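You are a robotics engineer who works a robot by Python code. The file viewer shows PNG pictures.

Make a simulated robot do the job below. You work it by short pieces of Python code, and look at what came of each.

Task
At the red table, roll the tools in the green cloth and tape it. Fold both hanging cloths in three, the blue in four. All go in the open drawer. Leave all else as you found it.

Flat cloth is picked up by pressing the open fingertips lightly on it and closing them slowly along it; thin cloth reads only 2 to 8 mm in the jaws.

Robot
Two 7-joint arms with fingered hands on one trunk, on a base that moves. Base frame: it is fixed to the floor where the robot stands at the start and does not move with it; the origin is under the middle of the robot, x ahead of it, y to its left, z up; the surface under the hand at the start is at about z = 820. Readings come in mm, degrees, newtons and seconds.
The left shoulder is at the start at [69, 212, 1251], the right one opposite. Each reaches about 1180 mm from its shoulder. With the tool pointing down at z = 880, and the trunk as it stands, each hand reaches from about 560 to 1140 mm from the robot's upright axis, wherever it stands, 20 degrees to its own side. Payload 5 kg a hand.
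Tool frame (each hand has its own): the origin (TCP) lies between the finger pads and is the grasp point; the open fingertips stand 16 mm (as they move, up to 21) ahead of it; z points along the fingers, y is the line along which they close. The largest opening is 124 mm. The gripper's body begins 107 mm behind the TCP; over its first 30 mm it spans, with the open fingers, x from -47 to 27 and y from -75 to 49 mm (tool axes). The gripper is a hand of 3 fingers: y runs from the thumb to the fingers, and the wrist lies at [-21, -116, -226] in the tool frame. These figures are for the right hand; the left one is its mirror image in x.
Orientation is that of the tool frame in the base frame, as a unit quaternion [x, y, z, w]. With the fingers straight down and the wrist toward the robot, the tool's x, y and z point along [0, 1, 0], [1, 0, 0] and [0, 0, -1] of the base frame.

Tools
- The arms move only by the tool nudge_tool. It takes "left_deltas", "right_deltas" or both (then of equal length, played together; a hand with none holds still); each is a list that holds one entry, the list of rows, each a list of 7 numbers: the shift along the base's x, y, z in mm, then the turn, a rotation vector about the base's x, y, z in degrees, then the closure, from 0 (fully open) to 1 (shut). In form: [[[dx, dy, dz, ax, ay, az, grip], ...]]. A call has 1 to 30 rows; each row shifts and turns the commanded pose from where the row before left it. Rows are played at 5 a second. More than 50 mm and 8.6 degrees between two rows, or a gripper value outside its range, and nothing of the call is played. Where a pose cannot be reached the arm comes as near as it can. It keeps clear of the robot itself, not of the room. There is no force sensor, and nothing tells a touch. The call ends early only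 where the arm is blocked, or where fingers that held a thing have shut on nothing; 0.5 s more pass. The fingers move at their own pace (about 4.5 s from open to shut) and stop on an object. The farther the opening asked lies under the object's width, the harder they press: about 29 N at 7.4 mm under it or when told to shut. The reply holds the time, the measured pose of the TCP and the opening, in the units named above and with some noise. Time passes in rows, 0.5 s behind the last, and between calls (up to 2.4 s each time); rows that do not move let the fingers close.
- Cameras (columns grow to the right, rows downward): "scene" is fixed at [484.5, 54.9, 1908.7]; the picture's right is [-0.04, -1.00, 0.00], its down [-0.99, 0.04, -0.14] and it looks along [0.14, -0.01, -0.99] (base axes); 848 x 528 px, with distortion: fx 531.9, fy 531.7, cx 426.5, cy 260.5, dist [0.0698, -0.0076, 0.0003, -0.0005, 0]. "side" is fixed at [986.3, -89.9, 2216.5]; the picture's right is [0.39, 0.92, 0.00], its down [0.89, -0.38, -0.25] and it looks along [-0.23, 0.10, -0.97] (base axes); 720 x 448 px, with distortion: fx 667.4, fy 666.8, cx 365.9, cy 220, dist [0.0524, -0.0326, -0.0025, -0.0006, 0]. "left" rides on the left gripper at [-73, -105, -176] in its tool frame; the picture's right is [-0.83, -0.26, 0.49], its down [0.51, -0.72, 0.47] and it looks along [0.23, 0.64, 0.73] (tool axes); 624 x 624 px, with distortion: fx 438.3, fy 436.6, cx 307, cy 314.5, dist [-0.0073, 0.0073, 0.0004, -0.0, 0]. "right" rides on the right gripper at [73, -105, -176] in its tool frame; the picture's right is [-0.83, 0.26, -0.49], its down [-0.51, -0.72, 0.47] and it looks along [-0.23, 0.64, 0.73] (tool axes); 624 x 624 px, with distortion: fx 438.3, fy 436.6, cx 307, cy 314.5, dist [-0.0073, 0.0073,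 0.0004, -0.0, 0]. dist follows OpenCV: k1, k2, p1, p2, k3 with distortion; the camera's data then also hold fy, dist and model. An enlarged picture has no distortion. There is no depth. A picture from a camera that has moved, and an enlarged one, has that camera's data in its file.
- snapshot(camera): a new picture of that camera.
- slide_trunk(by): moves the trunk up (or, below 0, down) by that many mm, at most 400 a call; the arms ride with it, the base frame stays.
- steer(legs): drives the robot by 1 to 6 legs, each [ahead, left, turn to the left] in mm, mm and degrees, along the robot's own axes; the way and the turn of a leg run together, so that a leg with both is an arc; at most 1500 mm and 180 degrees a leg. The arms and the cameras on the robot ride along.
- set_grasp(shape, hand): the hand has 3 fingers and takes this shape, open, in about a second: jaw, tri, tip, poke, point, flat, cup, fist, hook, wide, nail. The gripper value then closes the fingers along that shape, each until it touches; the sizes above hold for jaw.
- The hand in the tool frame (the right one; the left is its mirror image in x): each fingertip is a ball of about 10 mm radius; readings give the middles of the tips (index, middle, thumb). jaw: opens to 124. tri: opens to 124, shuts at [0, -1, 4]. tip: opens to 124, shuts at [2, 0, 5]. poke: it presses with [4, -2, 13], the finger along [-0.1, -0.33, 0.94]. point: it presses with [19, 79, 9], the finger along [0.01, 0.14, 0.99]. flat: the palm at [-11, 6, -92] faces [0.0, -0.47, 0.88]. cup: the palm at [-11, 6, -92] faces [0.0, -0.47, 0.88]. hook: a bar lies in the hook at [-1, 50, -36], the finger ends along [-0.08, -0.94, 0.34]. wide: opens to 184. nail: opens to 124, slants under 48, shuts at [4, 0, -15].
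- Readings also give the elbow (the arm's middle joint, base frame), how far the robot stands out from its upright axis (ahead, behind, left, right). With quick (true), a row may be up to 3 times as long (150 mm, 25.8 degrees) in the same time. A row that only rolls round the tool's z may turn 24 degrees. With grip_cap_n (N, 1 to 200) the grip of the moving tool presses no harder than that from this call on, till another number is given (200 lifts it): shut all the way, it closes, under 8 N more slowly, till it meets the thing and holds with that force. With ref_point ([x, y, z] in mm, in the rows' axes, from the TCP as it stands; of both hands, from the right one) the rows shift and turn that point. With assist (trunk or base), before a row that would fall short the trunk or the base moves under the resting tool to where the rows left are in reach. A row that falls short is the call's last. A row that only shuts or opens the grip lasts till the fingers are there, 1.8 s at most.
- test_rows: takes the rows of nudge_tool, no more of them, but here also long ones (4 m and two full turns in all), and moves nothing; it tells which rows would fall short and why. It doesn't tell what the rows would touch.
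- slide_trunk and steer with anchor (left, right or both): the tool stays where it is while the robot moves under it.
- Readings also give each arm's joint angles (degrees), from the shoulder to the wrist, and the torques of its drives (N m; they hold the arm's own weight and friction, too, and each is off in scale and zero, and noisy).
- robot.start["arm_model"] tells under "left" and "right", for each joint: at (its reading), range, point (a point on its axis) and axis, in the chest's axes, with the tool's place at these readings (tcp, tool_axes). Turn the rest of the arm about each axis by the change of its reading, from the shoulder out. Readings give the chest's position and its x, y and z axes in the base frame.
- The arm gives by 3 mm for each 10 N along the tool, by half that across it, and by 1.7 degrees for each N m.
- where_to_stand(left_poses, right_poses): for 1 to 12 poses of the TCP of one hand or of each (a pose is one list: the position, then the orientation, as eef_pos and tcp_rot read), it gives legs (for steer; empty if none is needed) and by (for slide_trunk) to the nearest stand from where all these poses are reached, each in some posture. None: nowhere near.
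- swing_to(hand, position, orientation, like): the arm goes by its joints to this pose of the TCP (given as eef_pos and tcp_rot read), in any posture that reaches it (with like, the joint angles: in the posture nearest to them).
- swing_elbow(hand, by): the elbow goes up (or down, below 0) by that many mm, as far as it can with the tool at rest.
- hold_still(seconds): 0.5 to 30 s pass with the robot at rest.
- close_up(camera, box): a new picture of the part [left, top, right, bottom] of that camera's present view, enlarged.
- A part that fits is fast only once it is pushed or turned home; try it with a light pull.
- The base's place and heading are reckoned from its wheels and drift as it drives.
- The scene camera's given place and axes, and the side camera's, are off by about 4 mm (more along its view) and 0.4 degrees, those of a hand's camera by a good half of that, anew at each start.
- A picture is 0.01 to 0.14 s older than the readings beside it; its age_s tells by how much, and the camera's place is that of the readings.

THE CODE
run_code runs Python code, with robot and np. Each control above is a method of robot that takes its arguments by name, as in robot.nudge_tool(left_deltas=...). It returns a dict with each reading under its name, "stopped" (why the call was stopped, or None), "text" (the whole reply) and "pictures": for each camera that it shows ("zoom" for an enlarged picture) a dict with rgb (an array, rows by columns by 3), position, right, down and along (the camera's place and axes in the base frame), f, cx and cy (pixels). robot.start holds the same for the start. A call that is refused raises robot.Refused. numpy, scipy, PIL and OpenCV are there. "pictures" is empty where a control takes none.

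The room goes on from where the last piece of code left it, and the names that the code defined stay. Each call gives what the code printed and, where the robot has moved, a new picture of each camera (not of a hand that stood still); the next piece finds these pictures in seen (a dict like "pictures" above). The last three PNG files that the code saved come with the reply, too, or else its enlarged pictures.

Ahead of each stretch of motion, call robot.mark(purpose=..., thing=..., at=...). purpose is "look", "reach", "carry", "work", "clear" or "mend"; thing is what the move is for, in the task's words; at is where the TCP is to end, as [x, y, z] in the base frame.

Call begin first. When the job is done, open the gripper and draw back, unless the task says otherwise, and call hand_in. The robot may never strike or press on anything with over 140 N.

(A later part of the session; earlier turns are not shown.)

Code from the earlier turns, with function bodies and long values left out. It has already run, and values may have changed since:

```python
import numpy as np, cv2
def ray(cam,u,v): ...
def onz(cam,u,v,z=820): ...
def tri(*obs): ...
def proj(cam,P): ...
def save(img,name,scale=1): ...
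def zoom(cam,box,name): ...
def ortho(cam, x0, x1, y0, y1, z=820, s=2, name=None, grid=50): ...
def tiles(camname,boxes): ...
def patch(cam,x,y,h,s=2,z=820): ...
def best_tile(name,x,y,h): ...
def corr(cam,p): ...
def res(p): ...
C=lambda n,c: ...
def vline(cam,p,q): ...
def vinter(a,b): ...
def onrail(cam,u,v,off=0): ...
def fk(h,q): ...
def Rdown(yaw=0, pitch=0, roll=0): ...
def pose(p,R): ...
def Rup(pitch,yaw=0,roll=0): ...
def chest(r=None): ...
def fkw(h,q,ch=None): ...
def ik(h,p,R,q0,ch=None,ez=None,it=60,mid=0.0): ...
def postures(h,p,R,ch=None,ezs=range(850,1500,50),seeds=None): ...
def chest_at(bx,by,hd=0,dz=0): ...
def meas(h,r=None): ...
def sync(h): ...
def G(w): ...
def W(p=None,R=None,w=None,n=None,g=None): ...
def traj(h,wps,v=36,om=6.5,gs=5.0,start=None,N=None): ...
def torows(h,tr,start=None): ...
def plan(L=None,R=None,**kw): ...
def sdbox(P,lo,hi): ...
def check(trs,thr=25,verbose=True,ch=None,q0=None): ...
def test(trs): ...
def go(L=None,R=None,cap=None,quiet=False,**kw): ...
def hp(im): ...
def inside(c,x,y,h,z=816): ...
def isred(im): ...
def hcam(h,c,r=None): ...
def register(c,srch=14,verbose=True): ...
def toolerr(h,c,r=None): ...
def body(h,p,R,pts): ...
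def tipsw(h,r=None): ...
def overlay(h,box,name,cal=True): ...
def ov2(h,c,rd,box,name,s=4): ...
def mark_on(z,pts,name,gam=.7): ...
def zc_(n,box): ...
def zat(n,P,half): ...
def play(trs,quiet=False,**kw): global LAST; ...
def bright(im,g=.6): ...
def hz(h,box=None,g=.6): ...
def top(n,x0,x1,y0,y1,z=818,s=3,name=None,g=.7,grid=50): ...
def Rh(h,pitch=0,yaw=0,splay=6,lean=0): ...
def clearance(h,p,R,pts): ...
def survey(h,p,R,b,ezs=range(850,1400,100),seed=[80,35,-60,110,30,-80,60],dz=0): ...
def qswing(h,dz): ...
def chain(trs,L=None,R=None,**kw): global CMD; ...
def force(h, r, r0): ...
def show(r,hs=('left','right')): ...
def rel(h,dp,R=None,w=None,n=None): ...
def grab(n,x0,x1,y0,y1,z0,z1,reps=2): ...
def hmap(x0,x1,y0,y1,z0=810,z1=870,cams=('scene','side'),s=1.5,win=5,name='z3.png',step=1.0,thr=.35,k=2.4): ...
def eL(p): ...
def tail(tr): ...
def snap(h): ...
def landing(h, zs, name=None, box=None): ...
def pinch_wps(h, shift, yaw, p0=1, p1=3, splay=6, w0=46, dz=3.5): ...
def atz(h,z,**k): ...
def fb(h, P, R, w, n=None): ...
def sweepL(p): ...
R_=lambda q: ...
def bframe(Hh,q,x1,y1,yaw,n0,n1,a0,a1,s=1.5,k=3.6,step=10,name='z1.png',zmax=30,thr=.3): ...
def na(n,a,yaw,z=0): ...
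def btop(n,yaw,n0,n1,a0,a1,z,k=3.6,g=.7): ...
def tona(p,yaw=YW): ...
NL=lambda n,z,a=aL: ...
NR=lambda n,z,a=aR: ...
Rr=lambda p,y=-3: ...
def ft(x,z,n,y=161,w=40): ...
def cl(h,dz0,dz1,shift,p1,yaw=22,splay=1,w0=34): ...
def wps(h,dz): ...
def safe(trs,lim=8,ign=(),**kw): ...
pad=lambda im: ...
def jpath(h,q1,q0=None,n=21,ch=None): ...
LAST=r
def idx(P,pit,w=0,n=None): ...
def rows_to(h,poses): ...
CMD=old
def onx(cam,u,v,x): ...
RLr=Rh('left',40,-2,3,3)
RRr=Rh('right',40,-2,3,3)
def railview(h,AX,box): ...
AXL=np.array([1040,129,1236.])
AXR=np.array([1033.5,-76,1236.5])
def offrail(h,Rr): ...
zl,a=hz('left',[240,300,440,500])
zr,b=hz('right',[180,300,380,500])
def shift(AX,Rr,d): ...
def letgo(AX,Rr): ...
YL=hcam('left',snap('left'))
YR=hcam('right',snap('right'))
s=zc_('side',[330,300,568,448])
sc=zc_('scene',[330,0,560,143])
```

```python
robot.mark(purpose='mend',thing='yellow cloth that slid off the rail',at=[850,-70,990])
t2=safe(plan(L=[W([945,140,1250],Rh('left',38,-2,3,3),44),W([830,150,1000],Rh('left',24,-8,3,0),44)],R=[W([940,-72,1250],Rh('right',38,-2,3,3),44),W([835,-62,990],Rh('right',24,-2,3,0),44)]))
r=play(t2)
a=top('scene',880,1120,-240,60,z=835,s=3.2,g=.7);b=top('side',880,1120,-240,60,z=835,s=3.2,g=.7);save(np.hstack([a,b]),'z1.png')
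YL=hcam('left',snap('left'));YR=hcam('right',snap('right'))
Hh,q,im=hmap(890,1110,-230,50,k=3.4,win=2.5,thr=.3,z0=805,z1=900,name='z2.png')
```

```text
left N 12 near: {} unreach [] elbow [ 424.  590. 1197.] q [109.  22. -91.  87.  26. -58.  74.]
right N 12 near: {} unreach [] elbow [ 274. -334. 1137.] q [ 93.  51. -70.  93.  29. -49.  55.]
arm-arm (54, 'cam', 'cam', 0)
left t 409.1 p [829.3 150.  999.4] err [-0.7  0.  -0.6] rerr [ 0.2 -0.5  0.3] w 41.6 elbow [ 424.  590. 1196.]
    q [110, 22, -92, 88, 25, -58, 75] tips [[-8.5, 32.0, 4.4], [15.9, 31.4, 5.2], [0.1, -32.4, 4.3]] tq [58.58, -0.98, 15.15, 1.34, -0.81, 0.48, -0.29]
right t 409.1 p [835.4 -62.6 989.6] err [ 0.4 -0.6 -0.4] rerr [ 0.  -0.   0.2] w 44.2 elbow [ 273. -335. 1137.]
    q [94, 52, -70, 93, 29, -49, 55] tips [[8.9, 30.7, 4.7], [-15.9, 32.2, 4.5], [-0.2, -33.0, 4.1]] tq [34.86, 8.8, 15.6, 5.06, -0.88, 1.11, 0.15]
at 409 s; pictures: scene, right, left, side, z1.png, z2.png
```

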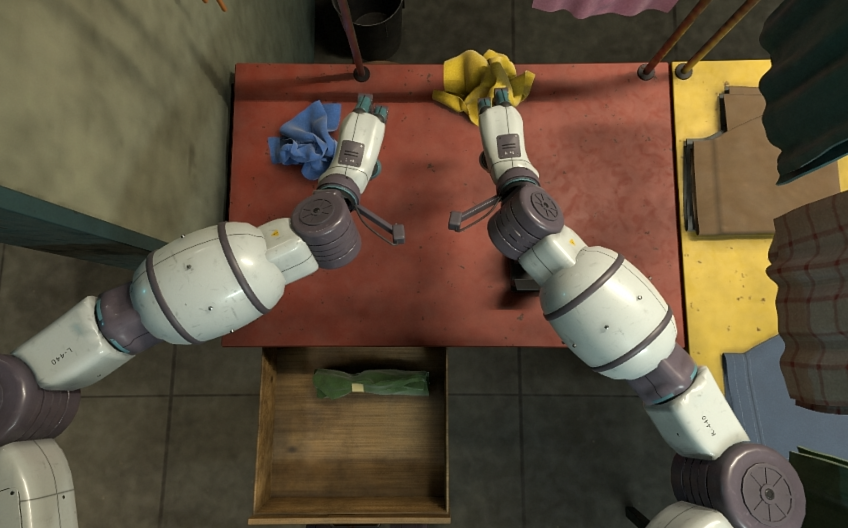

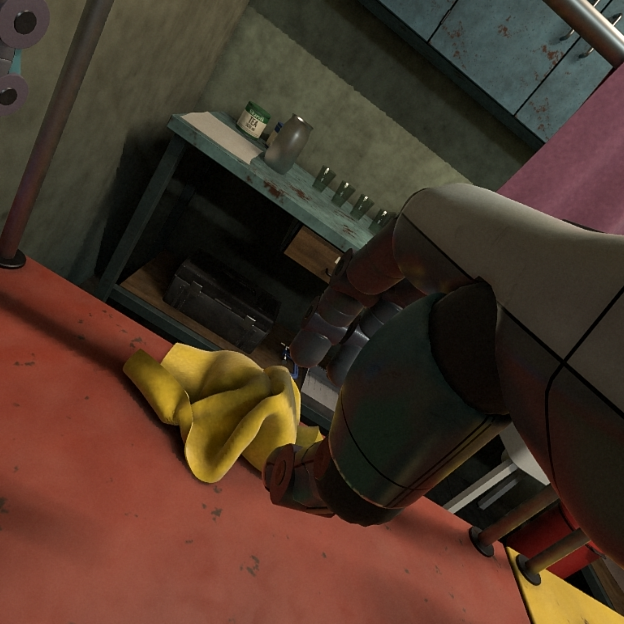

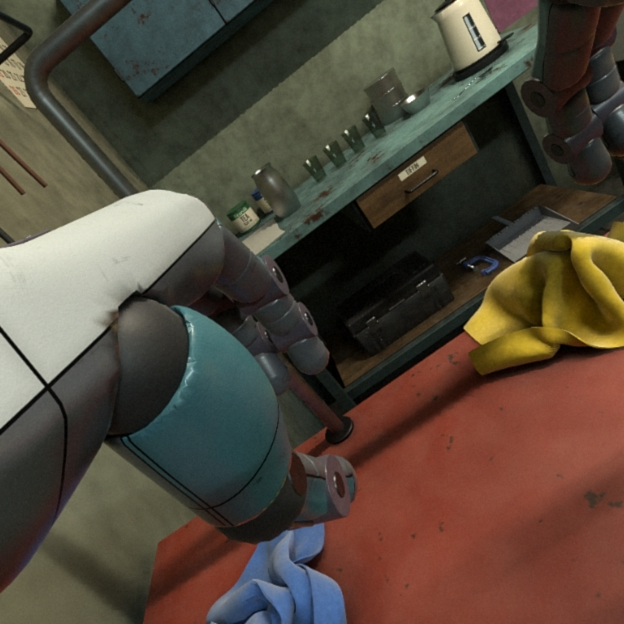

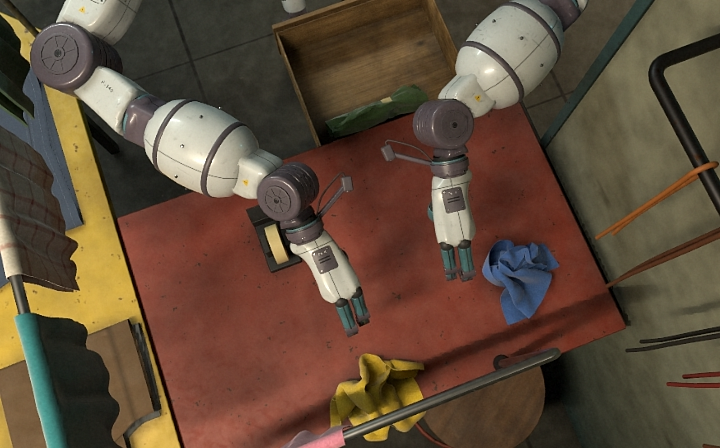

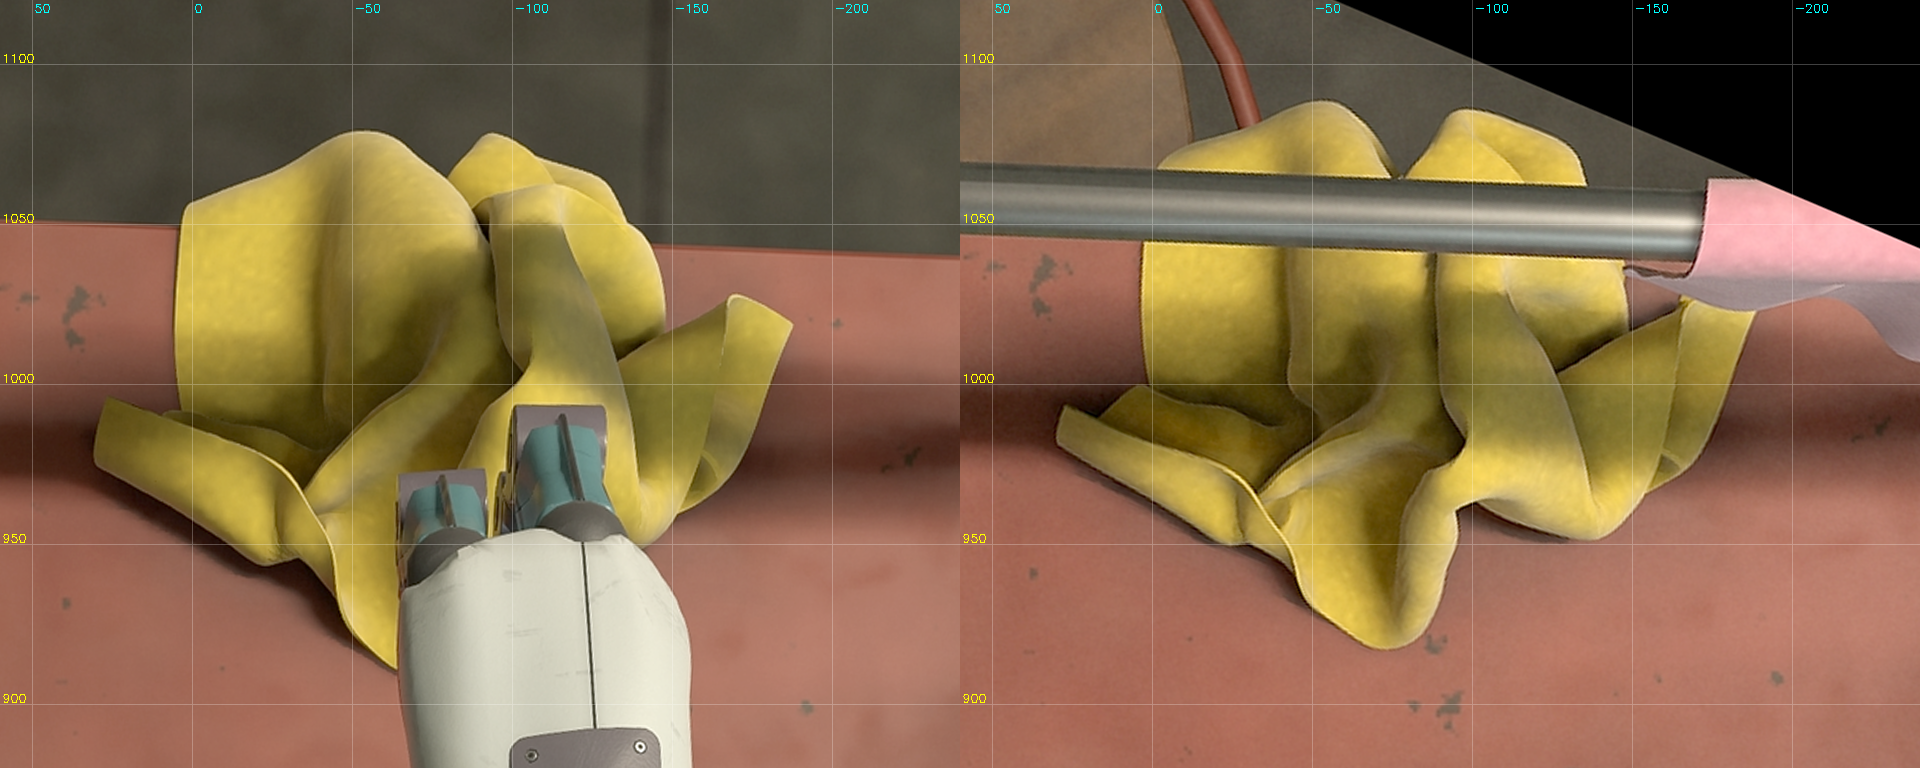

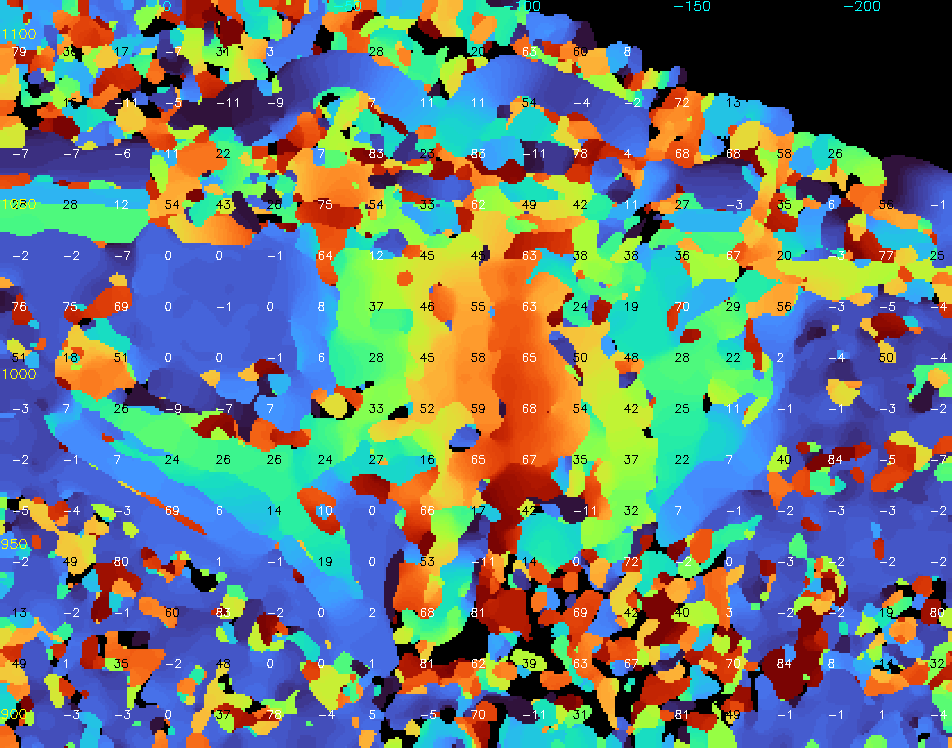

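```python
zl,a=hz('left',[450,220,624,394],g=.6);zr,b=hz('right',[110,310,330,530],g=.6);save(np.hstack([a,b]),'z1.png')
s1=zat('side',[1000,-10,830],22);s2=zat('side',[1000,-140,830],22);save(np.vstack([bright(s1['rgb'],.6),bright(s2['rgb'],.6)]),'z2.png')
c1=zat('scene',[1005,-15,830],19);c2=zat('scene',[1015,-135,830],19);save(np.vstack([bright(c1['rgb'],.6),bright(c2['rgb'],.6)]),'z3.png')
```

```text
at 409 s; pictures: z1.png, z2.png, z3.png
```

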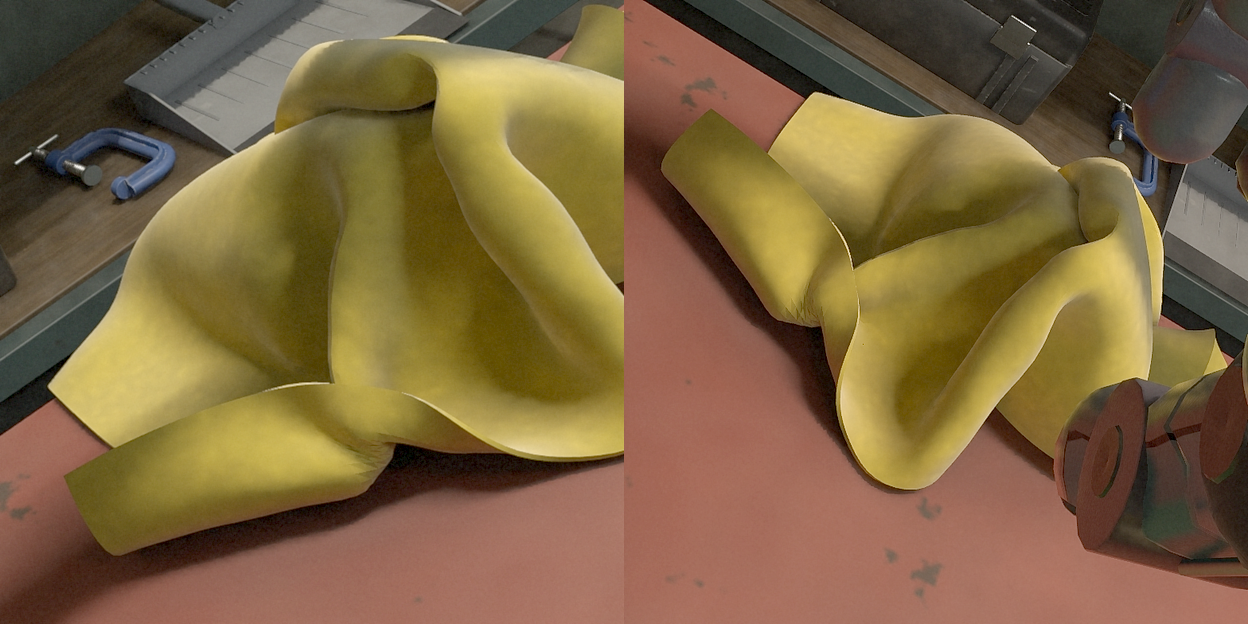

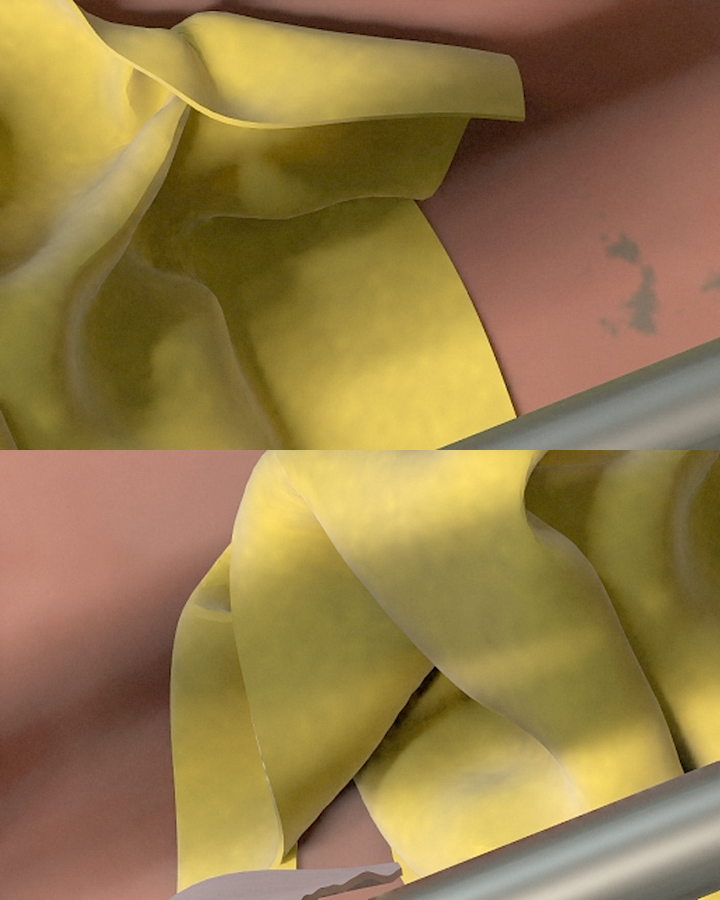

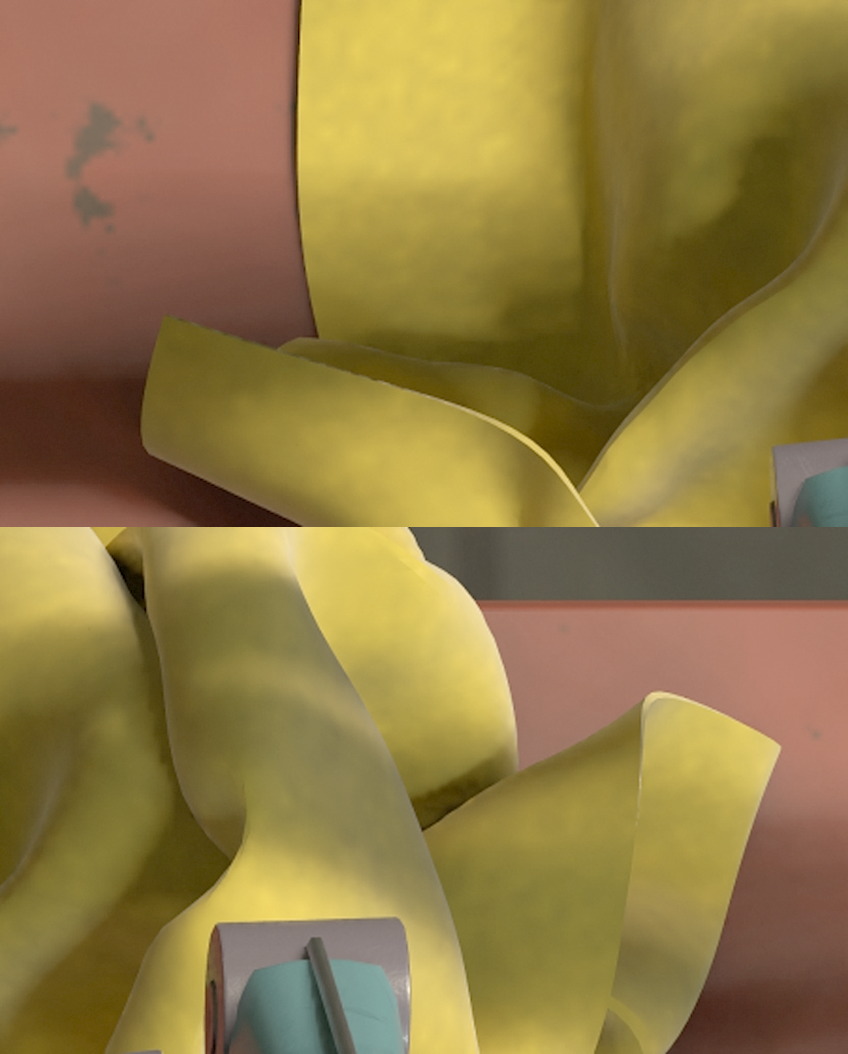

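```python
print('A',tri((zr,86,109),(s1,524,121)))
print('curl',tri((zr,39,172),(s1,517,58)))
print('edge',tri((zr,222,232),(s1,235,127)))
print('B',onz(zr,187,93,814).round(),onz(c1,300,5,816).round())
print('lobe',tri((s1,430,197),(c1,295,339)),tri((s1,524,121),(c1,167,316)))
```

```text
A (array([994. ,  26.3, 841.3]), [0.1, 0.1])
curl (array([982.4,  29.8, 820.2]), [2.1, 2.1])
edge (array([972.7, -27.7, 843.2]), [1.5, 1.5])
B [1.065e+03 1.000e+00 8.140e+02] [1055.    3.  816.]
lobe (array([1000.4,    5.5,  816.5]), [0.3, 0.3]) (array([993.9,  26.2, 839.6]), [0.3, 0.3])
at 409 s; pictures: none, as the robot has not moved
```

```python
RA=Rh('right',10,-20,0)
PA=np.array([980.5,12,839.])
robot.mark(purpose='mend',thing='yellow cloth: take its near left corner',at=PA.tolist())
t2=safe(plan(L=[W([740,335,990],Rh('left',22,-6,0,0),44)],R=[W([930,-15,935],Rh('right',16,-14,0),34),W(PA+[-4,1,36],RA,30)]))
test(t2)
r=play(t2)
zr,b=landing('right',830,box=[150,300,400,550]);save(b,'z1.png')
```

```text
left N 8 near: {} unreach [] elbow [ 329.  757. 1201.] q [108.  45. -92. 109.  25. -60.  77.]
right N 8 near: {} unreach [] elbow [ 412. -110. 1115.] q [ 98.  19. -71.  47.  31. -56.  58.]
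arm-arm (66, 'cam', 'cam', 0)
TEST every row is in reach
left fingertips at the last pose, as now bent (base frame): [[769.0, 322.0, 997.0], [771.0, 347.0, 996.0], [710.0, 338.0, 973.0]]
right fingertips at the last pose, as now bent (base frame): [[1009.0, 10.0, 875.0], [1002.0, -14.0, 876.0], [947.0, 23.0, 865.0]]
left t 411.4 p [739.2 334.2 988.8] err [-0.8 -0.8 -1.2] rerr [ 0.2 -0.1  0.3] w 41.6 elbow [ 330.  756. 1199.]
    q [108, 45, -92, 109, 25, -61, 78] tips [[-8.5, 32.0, 4.4], [15.9, 31.4, 5.2], [0.1, -32.4, 4.3]] tq [50.58, 2.53, 14.74, 2.02, -0.88, 0.37, -0.24]
right t 411.4 p [976.7  12.  874.4] err [ 0.2 -1.  -0.6] rerr [-0.1 -0.1 -0. ] w 31.7 elbow [ 411. -108. 1113.]
    q [97, 19, -71, 47, 30, -56, 58] tips [[7.7, 24.4, 5.2], [-15.6, 24.7, 5.0], [-0.3, -25.5, 2.9]] tq [45.19, 3.26, 10.86, 8.41, -0.84, 0.96, 0.27]
at 411 s; pictures: scene, right, left, side, z1.png
```

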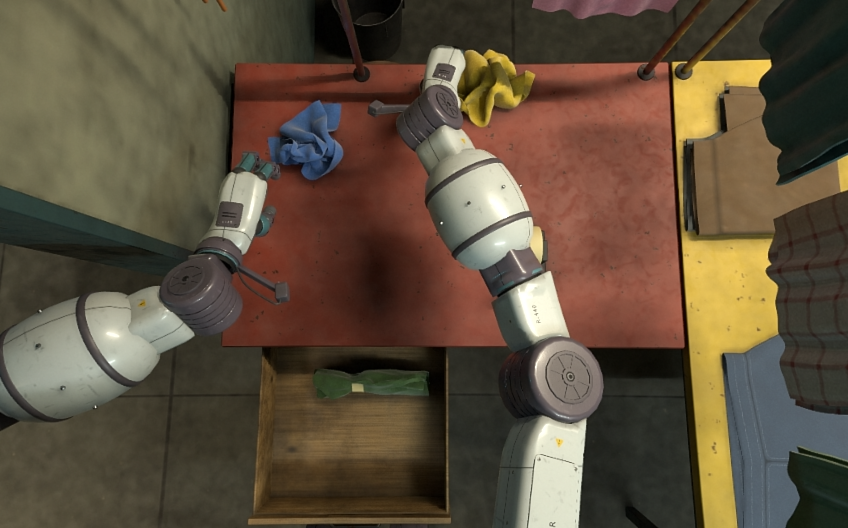

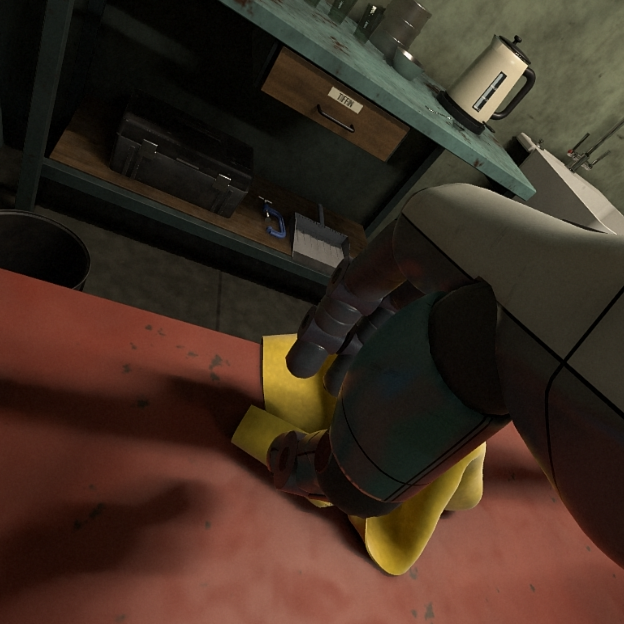

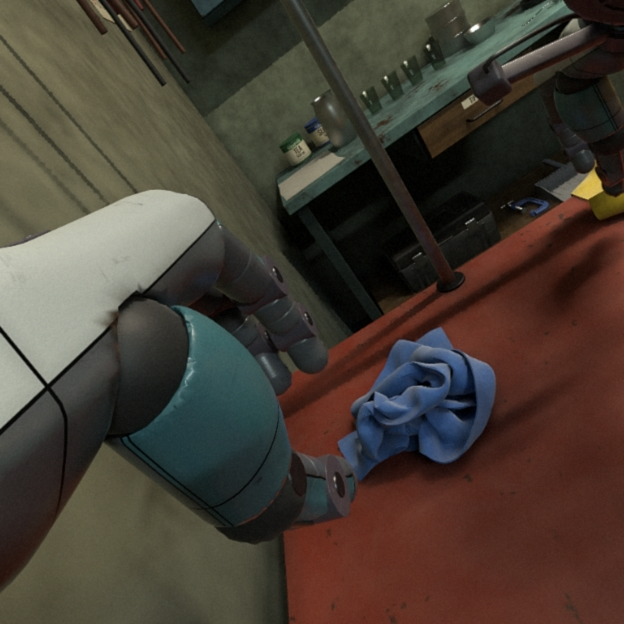

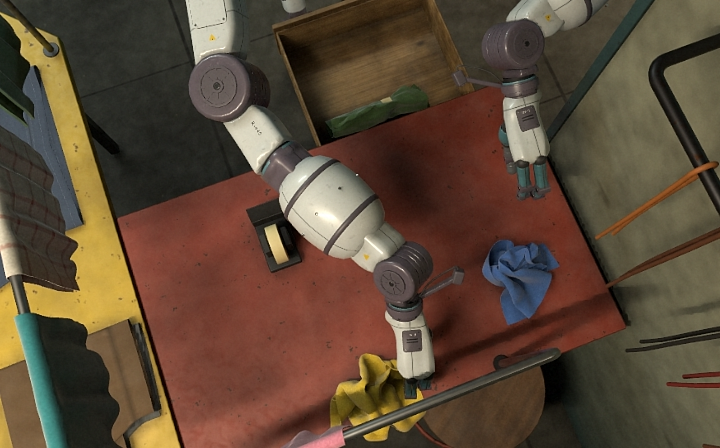

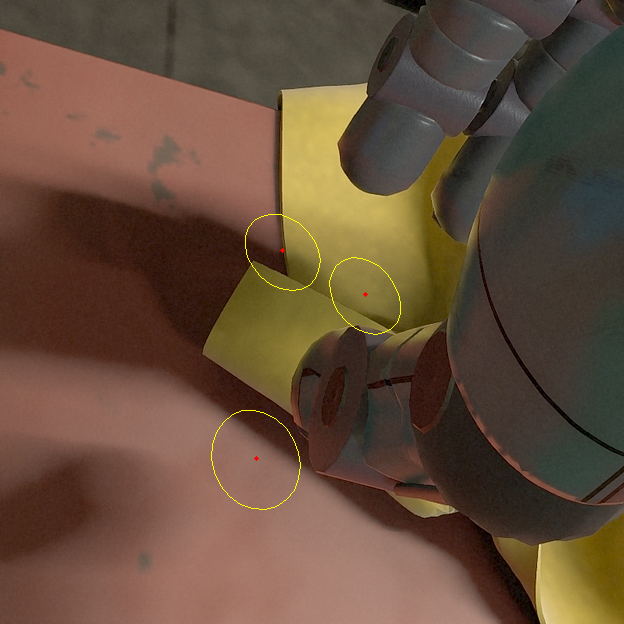

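```python
PA=np.array([980.,8.5,839.])
t2=safe(plan(R=[W(PA+[1,0,14],RA,30,n=2),W(PA,RA,30,n=2.5),W(PA+[-1,0,-1],Rh('right',8,-20,0),0,n=7),W(None,n=2),W(PA+[-25,8,35],Rh('right',14,-18,0),0,n=4)]))
r=play(t2)
zr,b=hz('right',[150,300,450,600]);save(b,'z1.png')
```

```text
right N 18 near: {} unreach [] elbow [ 393. -147. 1099.] q [ 95.  24. -72.  57.  25. -57.  63.]
arm-arm (188, 'fing', 'cam', 17)
right t 415.5 p [955.4  15.5 873. ] err [ 0.4 -1.  -1. ] rerr [-0.2 -0.2  0.3] w 4.4 elbow [ 393. -148. 1100.]
    q [95, 24, -72, 58, 25, -57, 63] tips [[7.7, 10.3, 3.6], [-14.5, 5.7, 1.9], [0.0, -4.6, 1.0]] tq [43.72, 2.11, 12.32, 7.33, -1.0, 0.97, 0.13]
at 416 s; pictures: scene, right, side, z1.png
```

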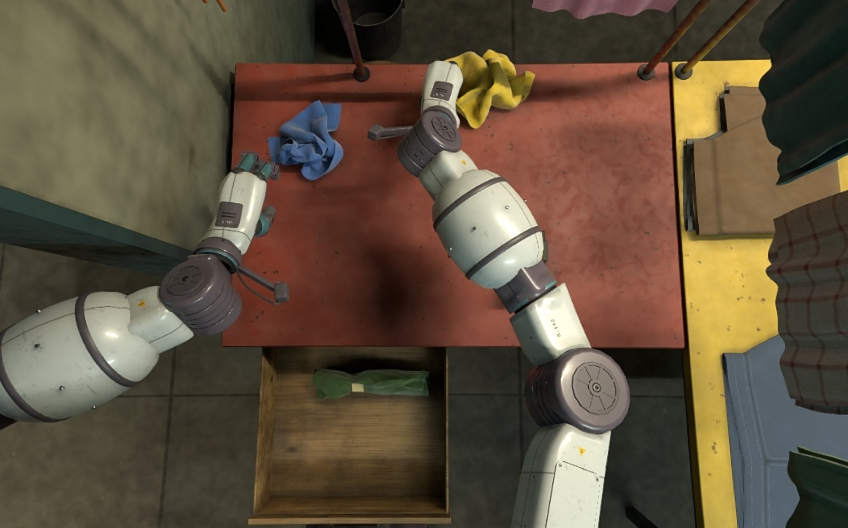

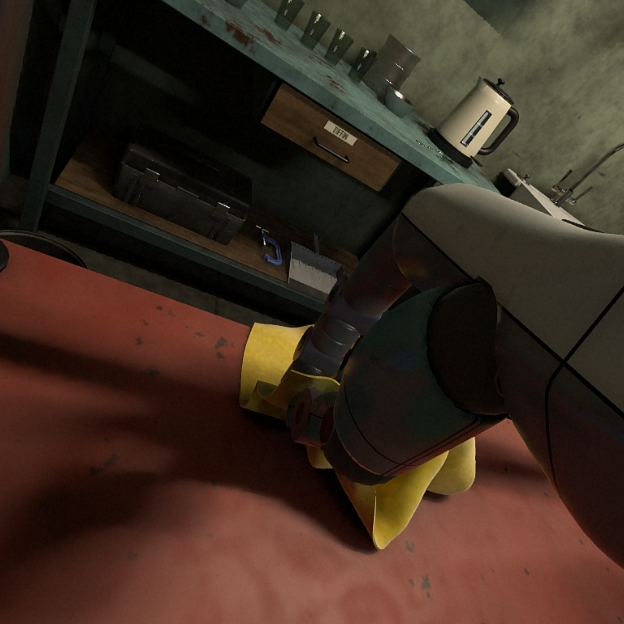

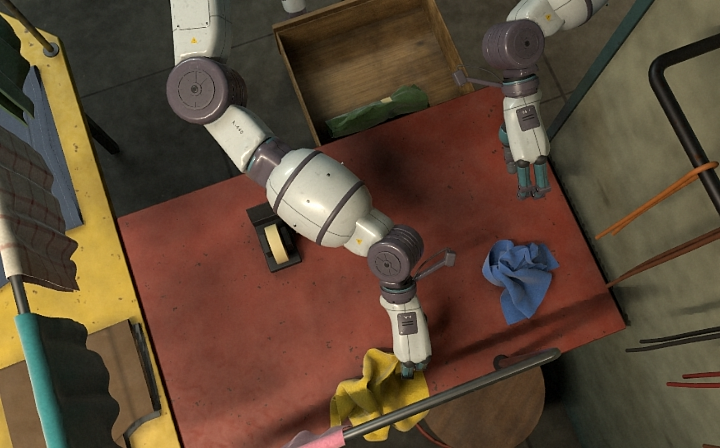

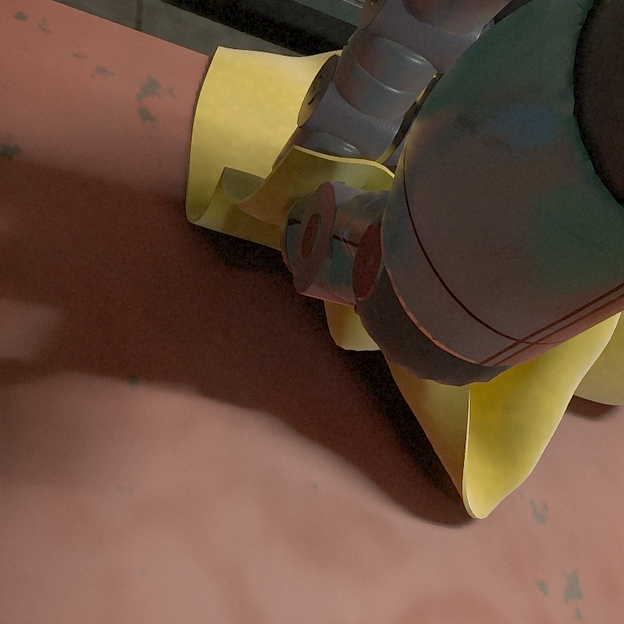

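```python
t2=safe(plan(R=[W([840,60,915],Rh('right',16,-10,0)),W([690,105,925],Rh('right',16,0,0))],v=24))
r=play(t2)
a=top('scene',640,1090,-220,240,z=825,s=2,g=.7);b=top('side',640,1090,-220,240,z=825,s=2,g=.7);save(np.hstack([a,b]),'z1.png')
```

```text
right N 14 near: {} unreach [] elbow [ 293. -298. 1092.] q [ 88.  45. -73. 113.  22. -72.  71.]
arm-arm (75, 'cam', 'cam', 12)
right t 419.6 p [690.7 104.4 924.7] err [ 0.7 -0.6 -0.3] rerr [ 0.  -0.3 -0.2] w 0.3 elbow [ 293. -299. 1092.]
    q [88, 46, -74, 113, 21, -72, 71] tips [[4.3, 9.8, 4.6], [-16.9, 7.6, 2.8], [-2.1, -2.6, -0.3]] tq [31.7, 7.81, 15.04, 7.9, -1.42, 0.7, 0.1]
at 420 s; pictures: scene, right, side, z1.png
```

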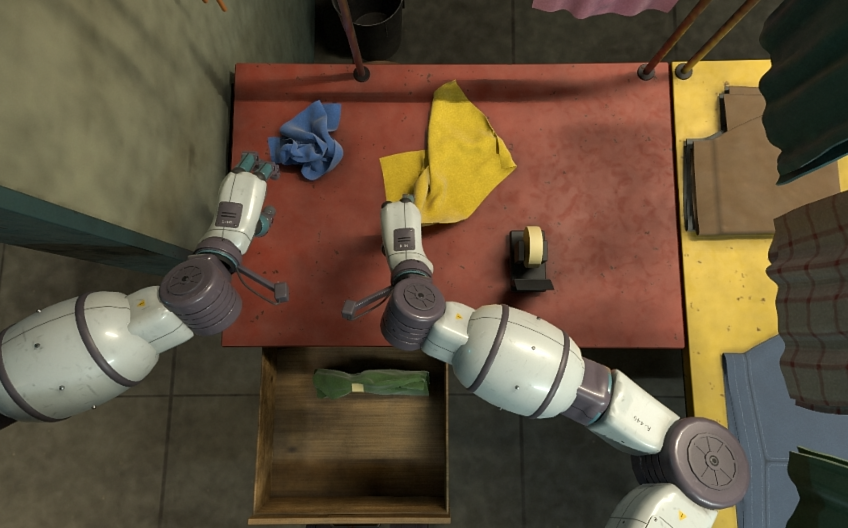

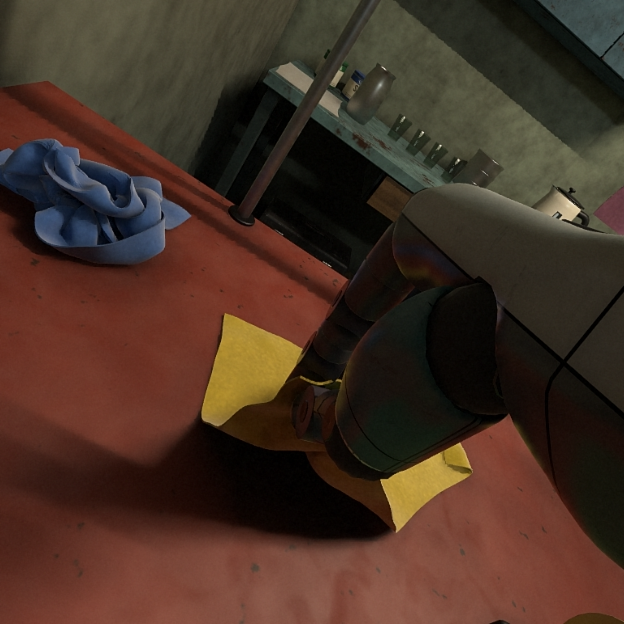

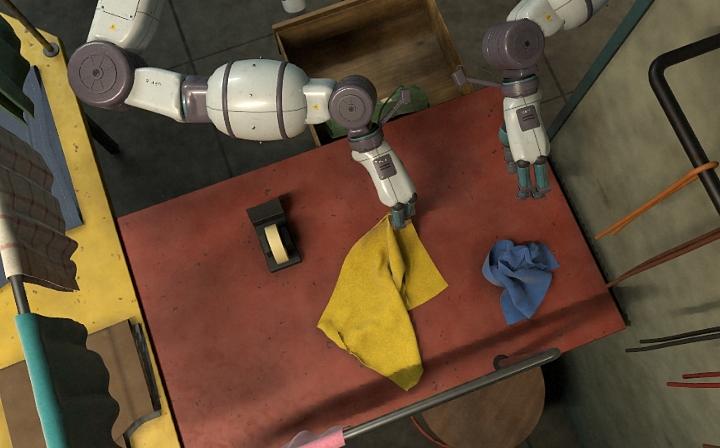

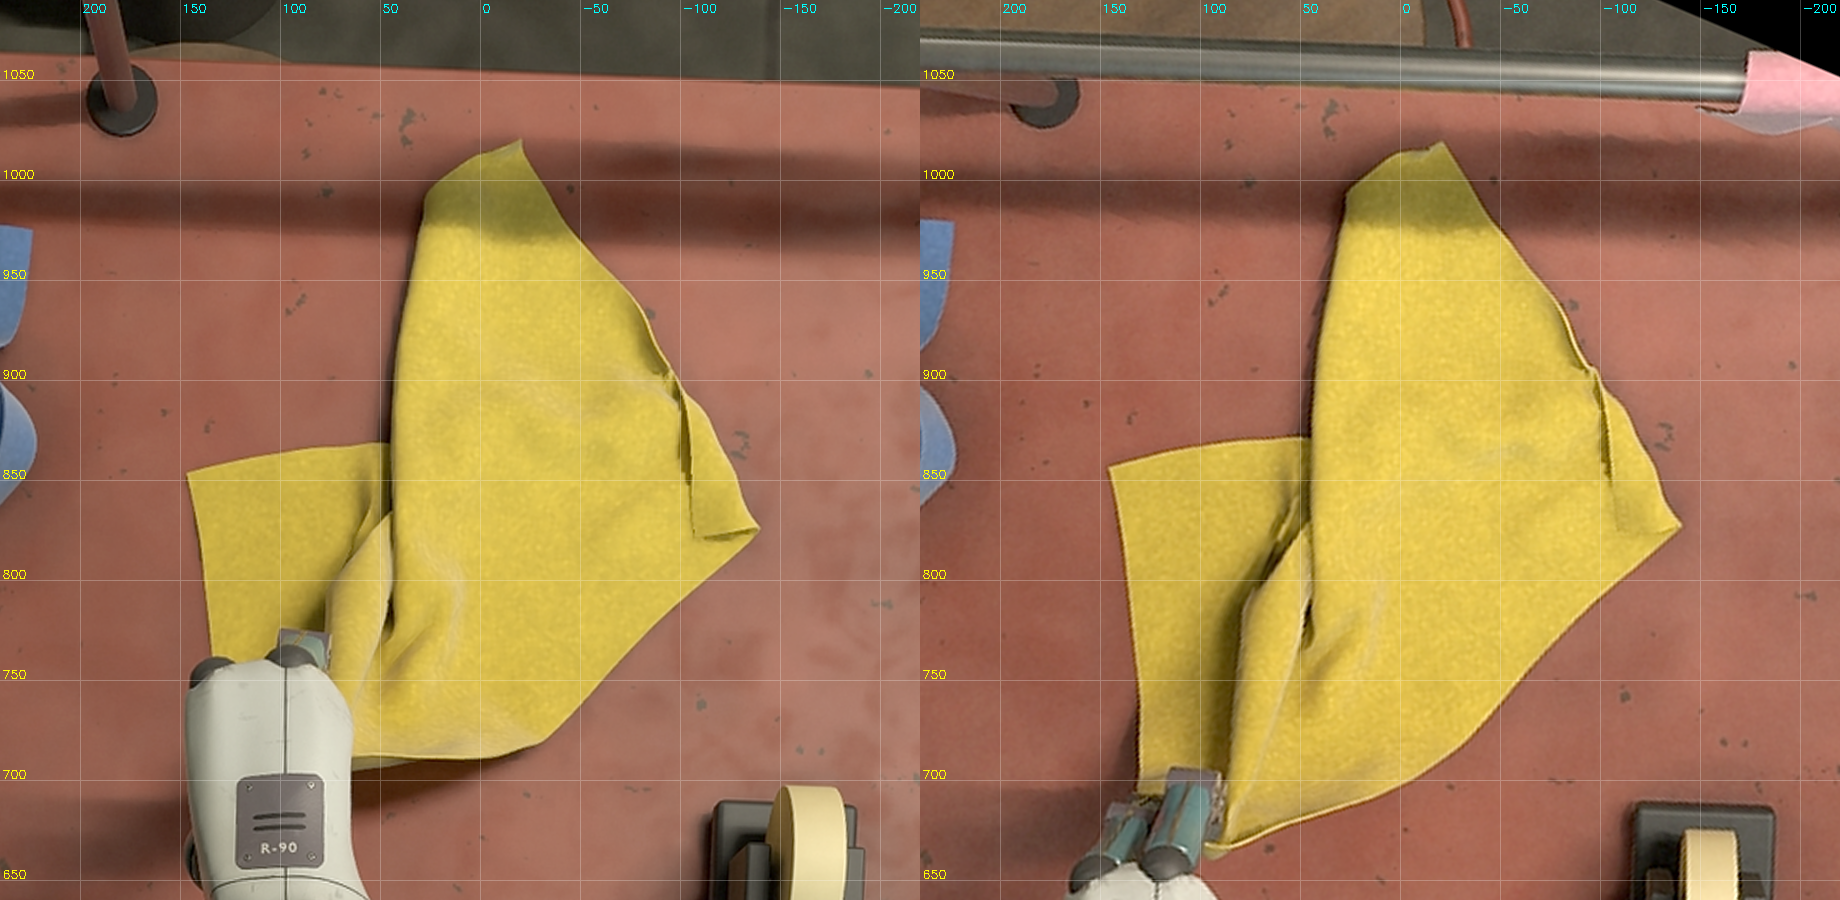

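```python
for yaw,lean in[(-60,0),(-70,0),(-80,0),(-80,-4)]:
    Rl=Rh('left',2,yaw,0,lean);print(yaw,lean,Rl[:,2].round(2))
    for o in survey('left',[832,135,832],Rl,(-96,228.6),ezs=range(1000,1400,50),seed=LAST['left_joint angles']):print('   ',o)
    tr=plan(L=[W([800,230,930],Rh('left',12,yaw/2,0),44),W([832,135,870],Rl,44),W([832,135,832],Rl,44)]);check(tr,thr=40)
```

```text
-60 0 [ 0.02 -0.03 -1.  ]
    ([384, 426, 1000], -68, {})
    ([409, 482, 1050], -58, {})
    ([427, 504, 1100], -49, {})
    ([440, 508, 1150], -41, {'wall': 42})
    ([449, 497, 1200], -34, {})
    ([455, 468, 1250], -28, {})
left N 12 near: {'wall': (-20, 'fore', 5)} unreach [] elbow [ 437.  502. 1156.] q [105.  12. -96.  51. 106. -41. -30.]
arm-arm (47, 'cam', 'fing', 11)
-70 0 [ 0.01 -0.03 -1.  ]
    ([411, 452, 1050], -64, {})
    ([429, 481, 1100], -55, {})
    ([442, 487, 1150], -47, {})
    ([452, 474, 1200], -40, {})
left N 14 near: {'wall': (-29, 'fore', 6)} unreach [] elbow [ 438.  480. 1147.] q [104.   9. -92.  44. 113. -48. -48.]
arm-arm (69, 'cam', 'fing', 13)
-80 0 [ 0.01 -0.03 -1.  ]
    ([409, 394, 1050], -75, {})
    ([431, 444, 1100], -63, {})
    ([445, 453, 1150], -55, {})
    ([453, 438, 1200], -49, {})
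left N 15 near: {'wall': (-36, 'fore', 7)} unreach [] elbow [ 438.  444. 1143.] q [103.   5. -90.  34. 119. -57. -64.]
arm-arm (74, 'cam', 'cam', 1)
-80 -4 [ 0.07 -0.02 -1.  ]
    ([411, 438, 1050], -68, {})
    ([430, 471, 1100], -58, {})
    ([443, 477, 1150], -50, {})
    ([452, 464, 1200], -43, {})
left N 15 near: {'wall': (-34, 'fore', 7)} unreach [] elbow [ 438.  470. 1145.] q [104.   8. -91.  41. 116. -52. -61.]
arm-arm (67, 'palm', 'fing', 12)
at 420 s; pictures: none, as the robot has not moved
```

```python
RB=Rh('left',2,-70,0,0)
for wa,wb in[([800,250,960,-8],[842,150,900,-35]),([810,230,950,-5],[850,135,895,-30])]:
    tr=plan(L=[W(wa[:3],Rh('left',16,wa[3],0),44),W(wb[:3],Rh('left',8,wb[3],0),44),W([833,135,866],RB,42)],R=[W([715,50,925],Rh('right',14,6,0),n=5),W([722,30,925],Rh('right',12,8,0),n=8)]);check(tr,thr=40)
```

```text
left N 15 near: {'wall': (13, 'fore', 4)} unreach [] elbow [ 438.  489. 1151.] q [104.  10. -87.  46. 107. -52. -44.]
right N 15 near: {} unreach [] elbow [ 265. -338. 1126.] q [ 91.  52. -74. 106.  37. -57.  55.]
arm-arm (69, 'cam', 'palm', 6)
left N 16 near: {'wall': (22, 'fore', 3)} unreach [] elbow [ 437.  489. 1147.] q [103.  10. -85.  46. 105. -52. -44.]
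right N 16 near: {} unreach [] elbow [ 265. -338. 1126.] q [ 91.  52. -74. 106.  37. -57.  55.]
arm-arm (40, 'cam', 'palm', 7)
at 420 s; pictures: none, as the robot has not moved
```

```python
robot.mark(purpose='mend',thing='yellow cloth: take the second corner',at=[833,135,832])
r=play(safe(tr))
zl,b=landing('left',816,box=[200,290,480,570]);save(b,'z1.png')
a=top('side',640,1090,-220,240,z=820,s=2,g=.7);save(a,'z2.png')
```

```text
left N 16 near: {'wall': (22, 'fore', 3)} unreach [] elbow [ 437.  489. 1147.] q [103.  10. -85.  46. 105. -52. -44.]
right N 16 near: {} unreach [] elbow [ 265. -338. 1126.] q [ 91.  52. -74. 106.  37. -57.  55.]
arm-arm (40, 'cam', 'palm', 7)
left t 423.4 p [831.9 134.2 865.9] err [-1.1 -0.8 -0.1] rerr [-0.4 -0.3  0.2] w 40.8 elbow [ 434.  491. 1140.]
    q [102, 10, -82, 47, 102, -53, -44] tips [[-8.8, 31.3, 4.9], [15.4, 29.2, 5.2], [0.0, -31.2, 3.7]] tq [66.61, -1.54, 10.81, 4.0, 1.03, 0.69, -0.24]
right t 423.4 p [722.6  28.9 924.1] err [ 0.6 -1.1 -0.9] rerr [ 0.2 -0.4 -0.2] w 0.3 elbow [ 264. -339. 1128.]
    q [92, 52, -74, 106, 36, -57, 56] tips [[4.3, 9.8, 4.6], [-16.9, 7.6, 2.8], [-2.7, -1.4, -0.4]] tq [30.81, 8.53, 14.84, 6.13, -1.05, 1.13, 0.16]
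at 423 s; pictures: scene, right, left, side, z1.png, z2.png
```

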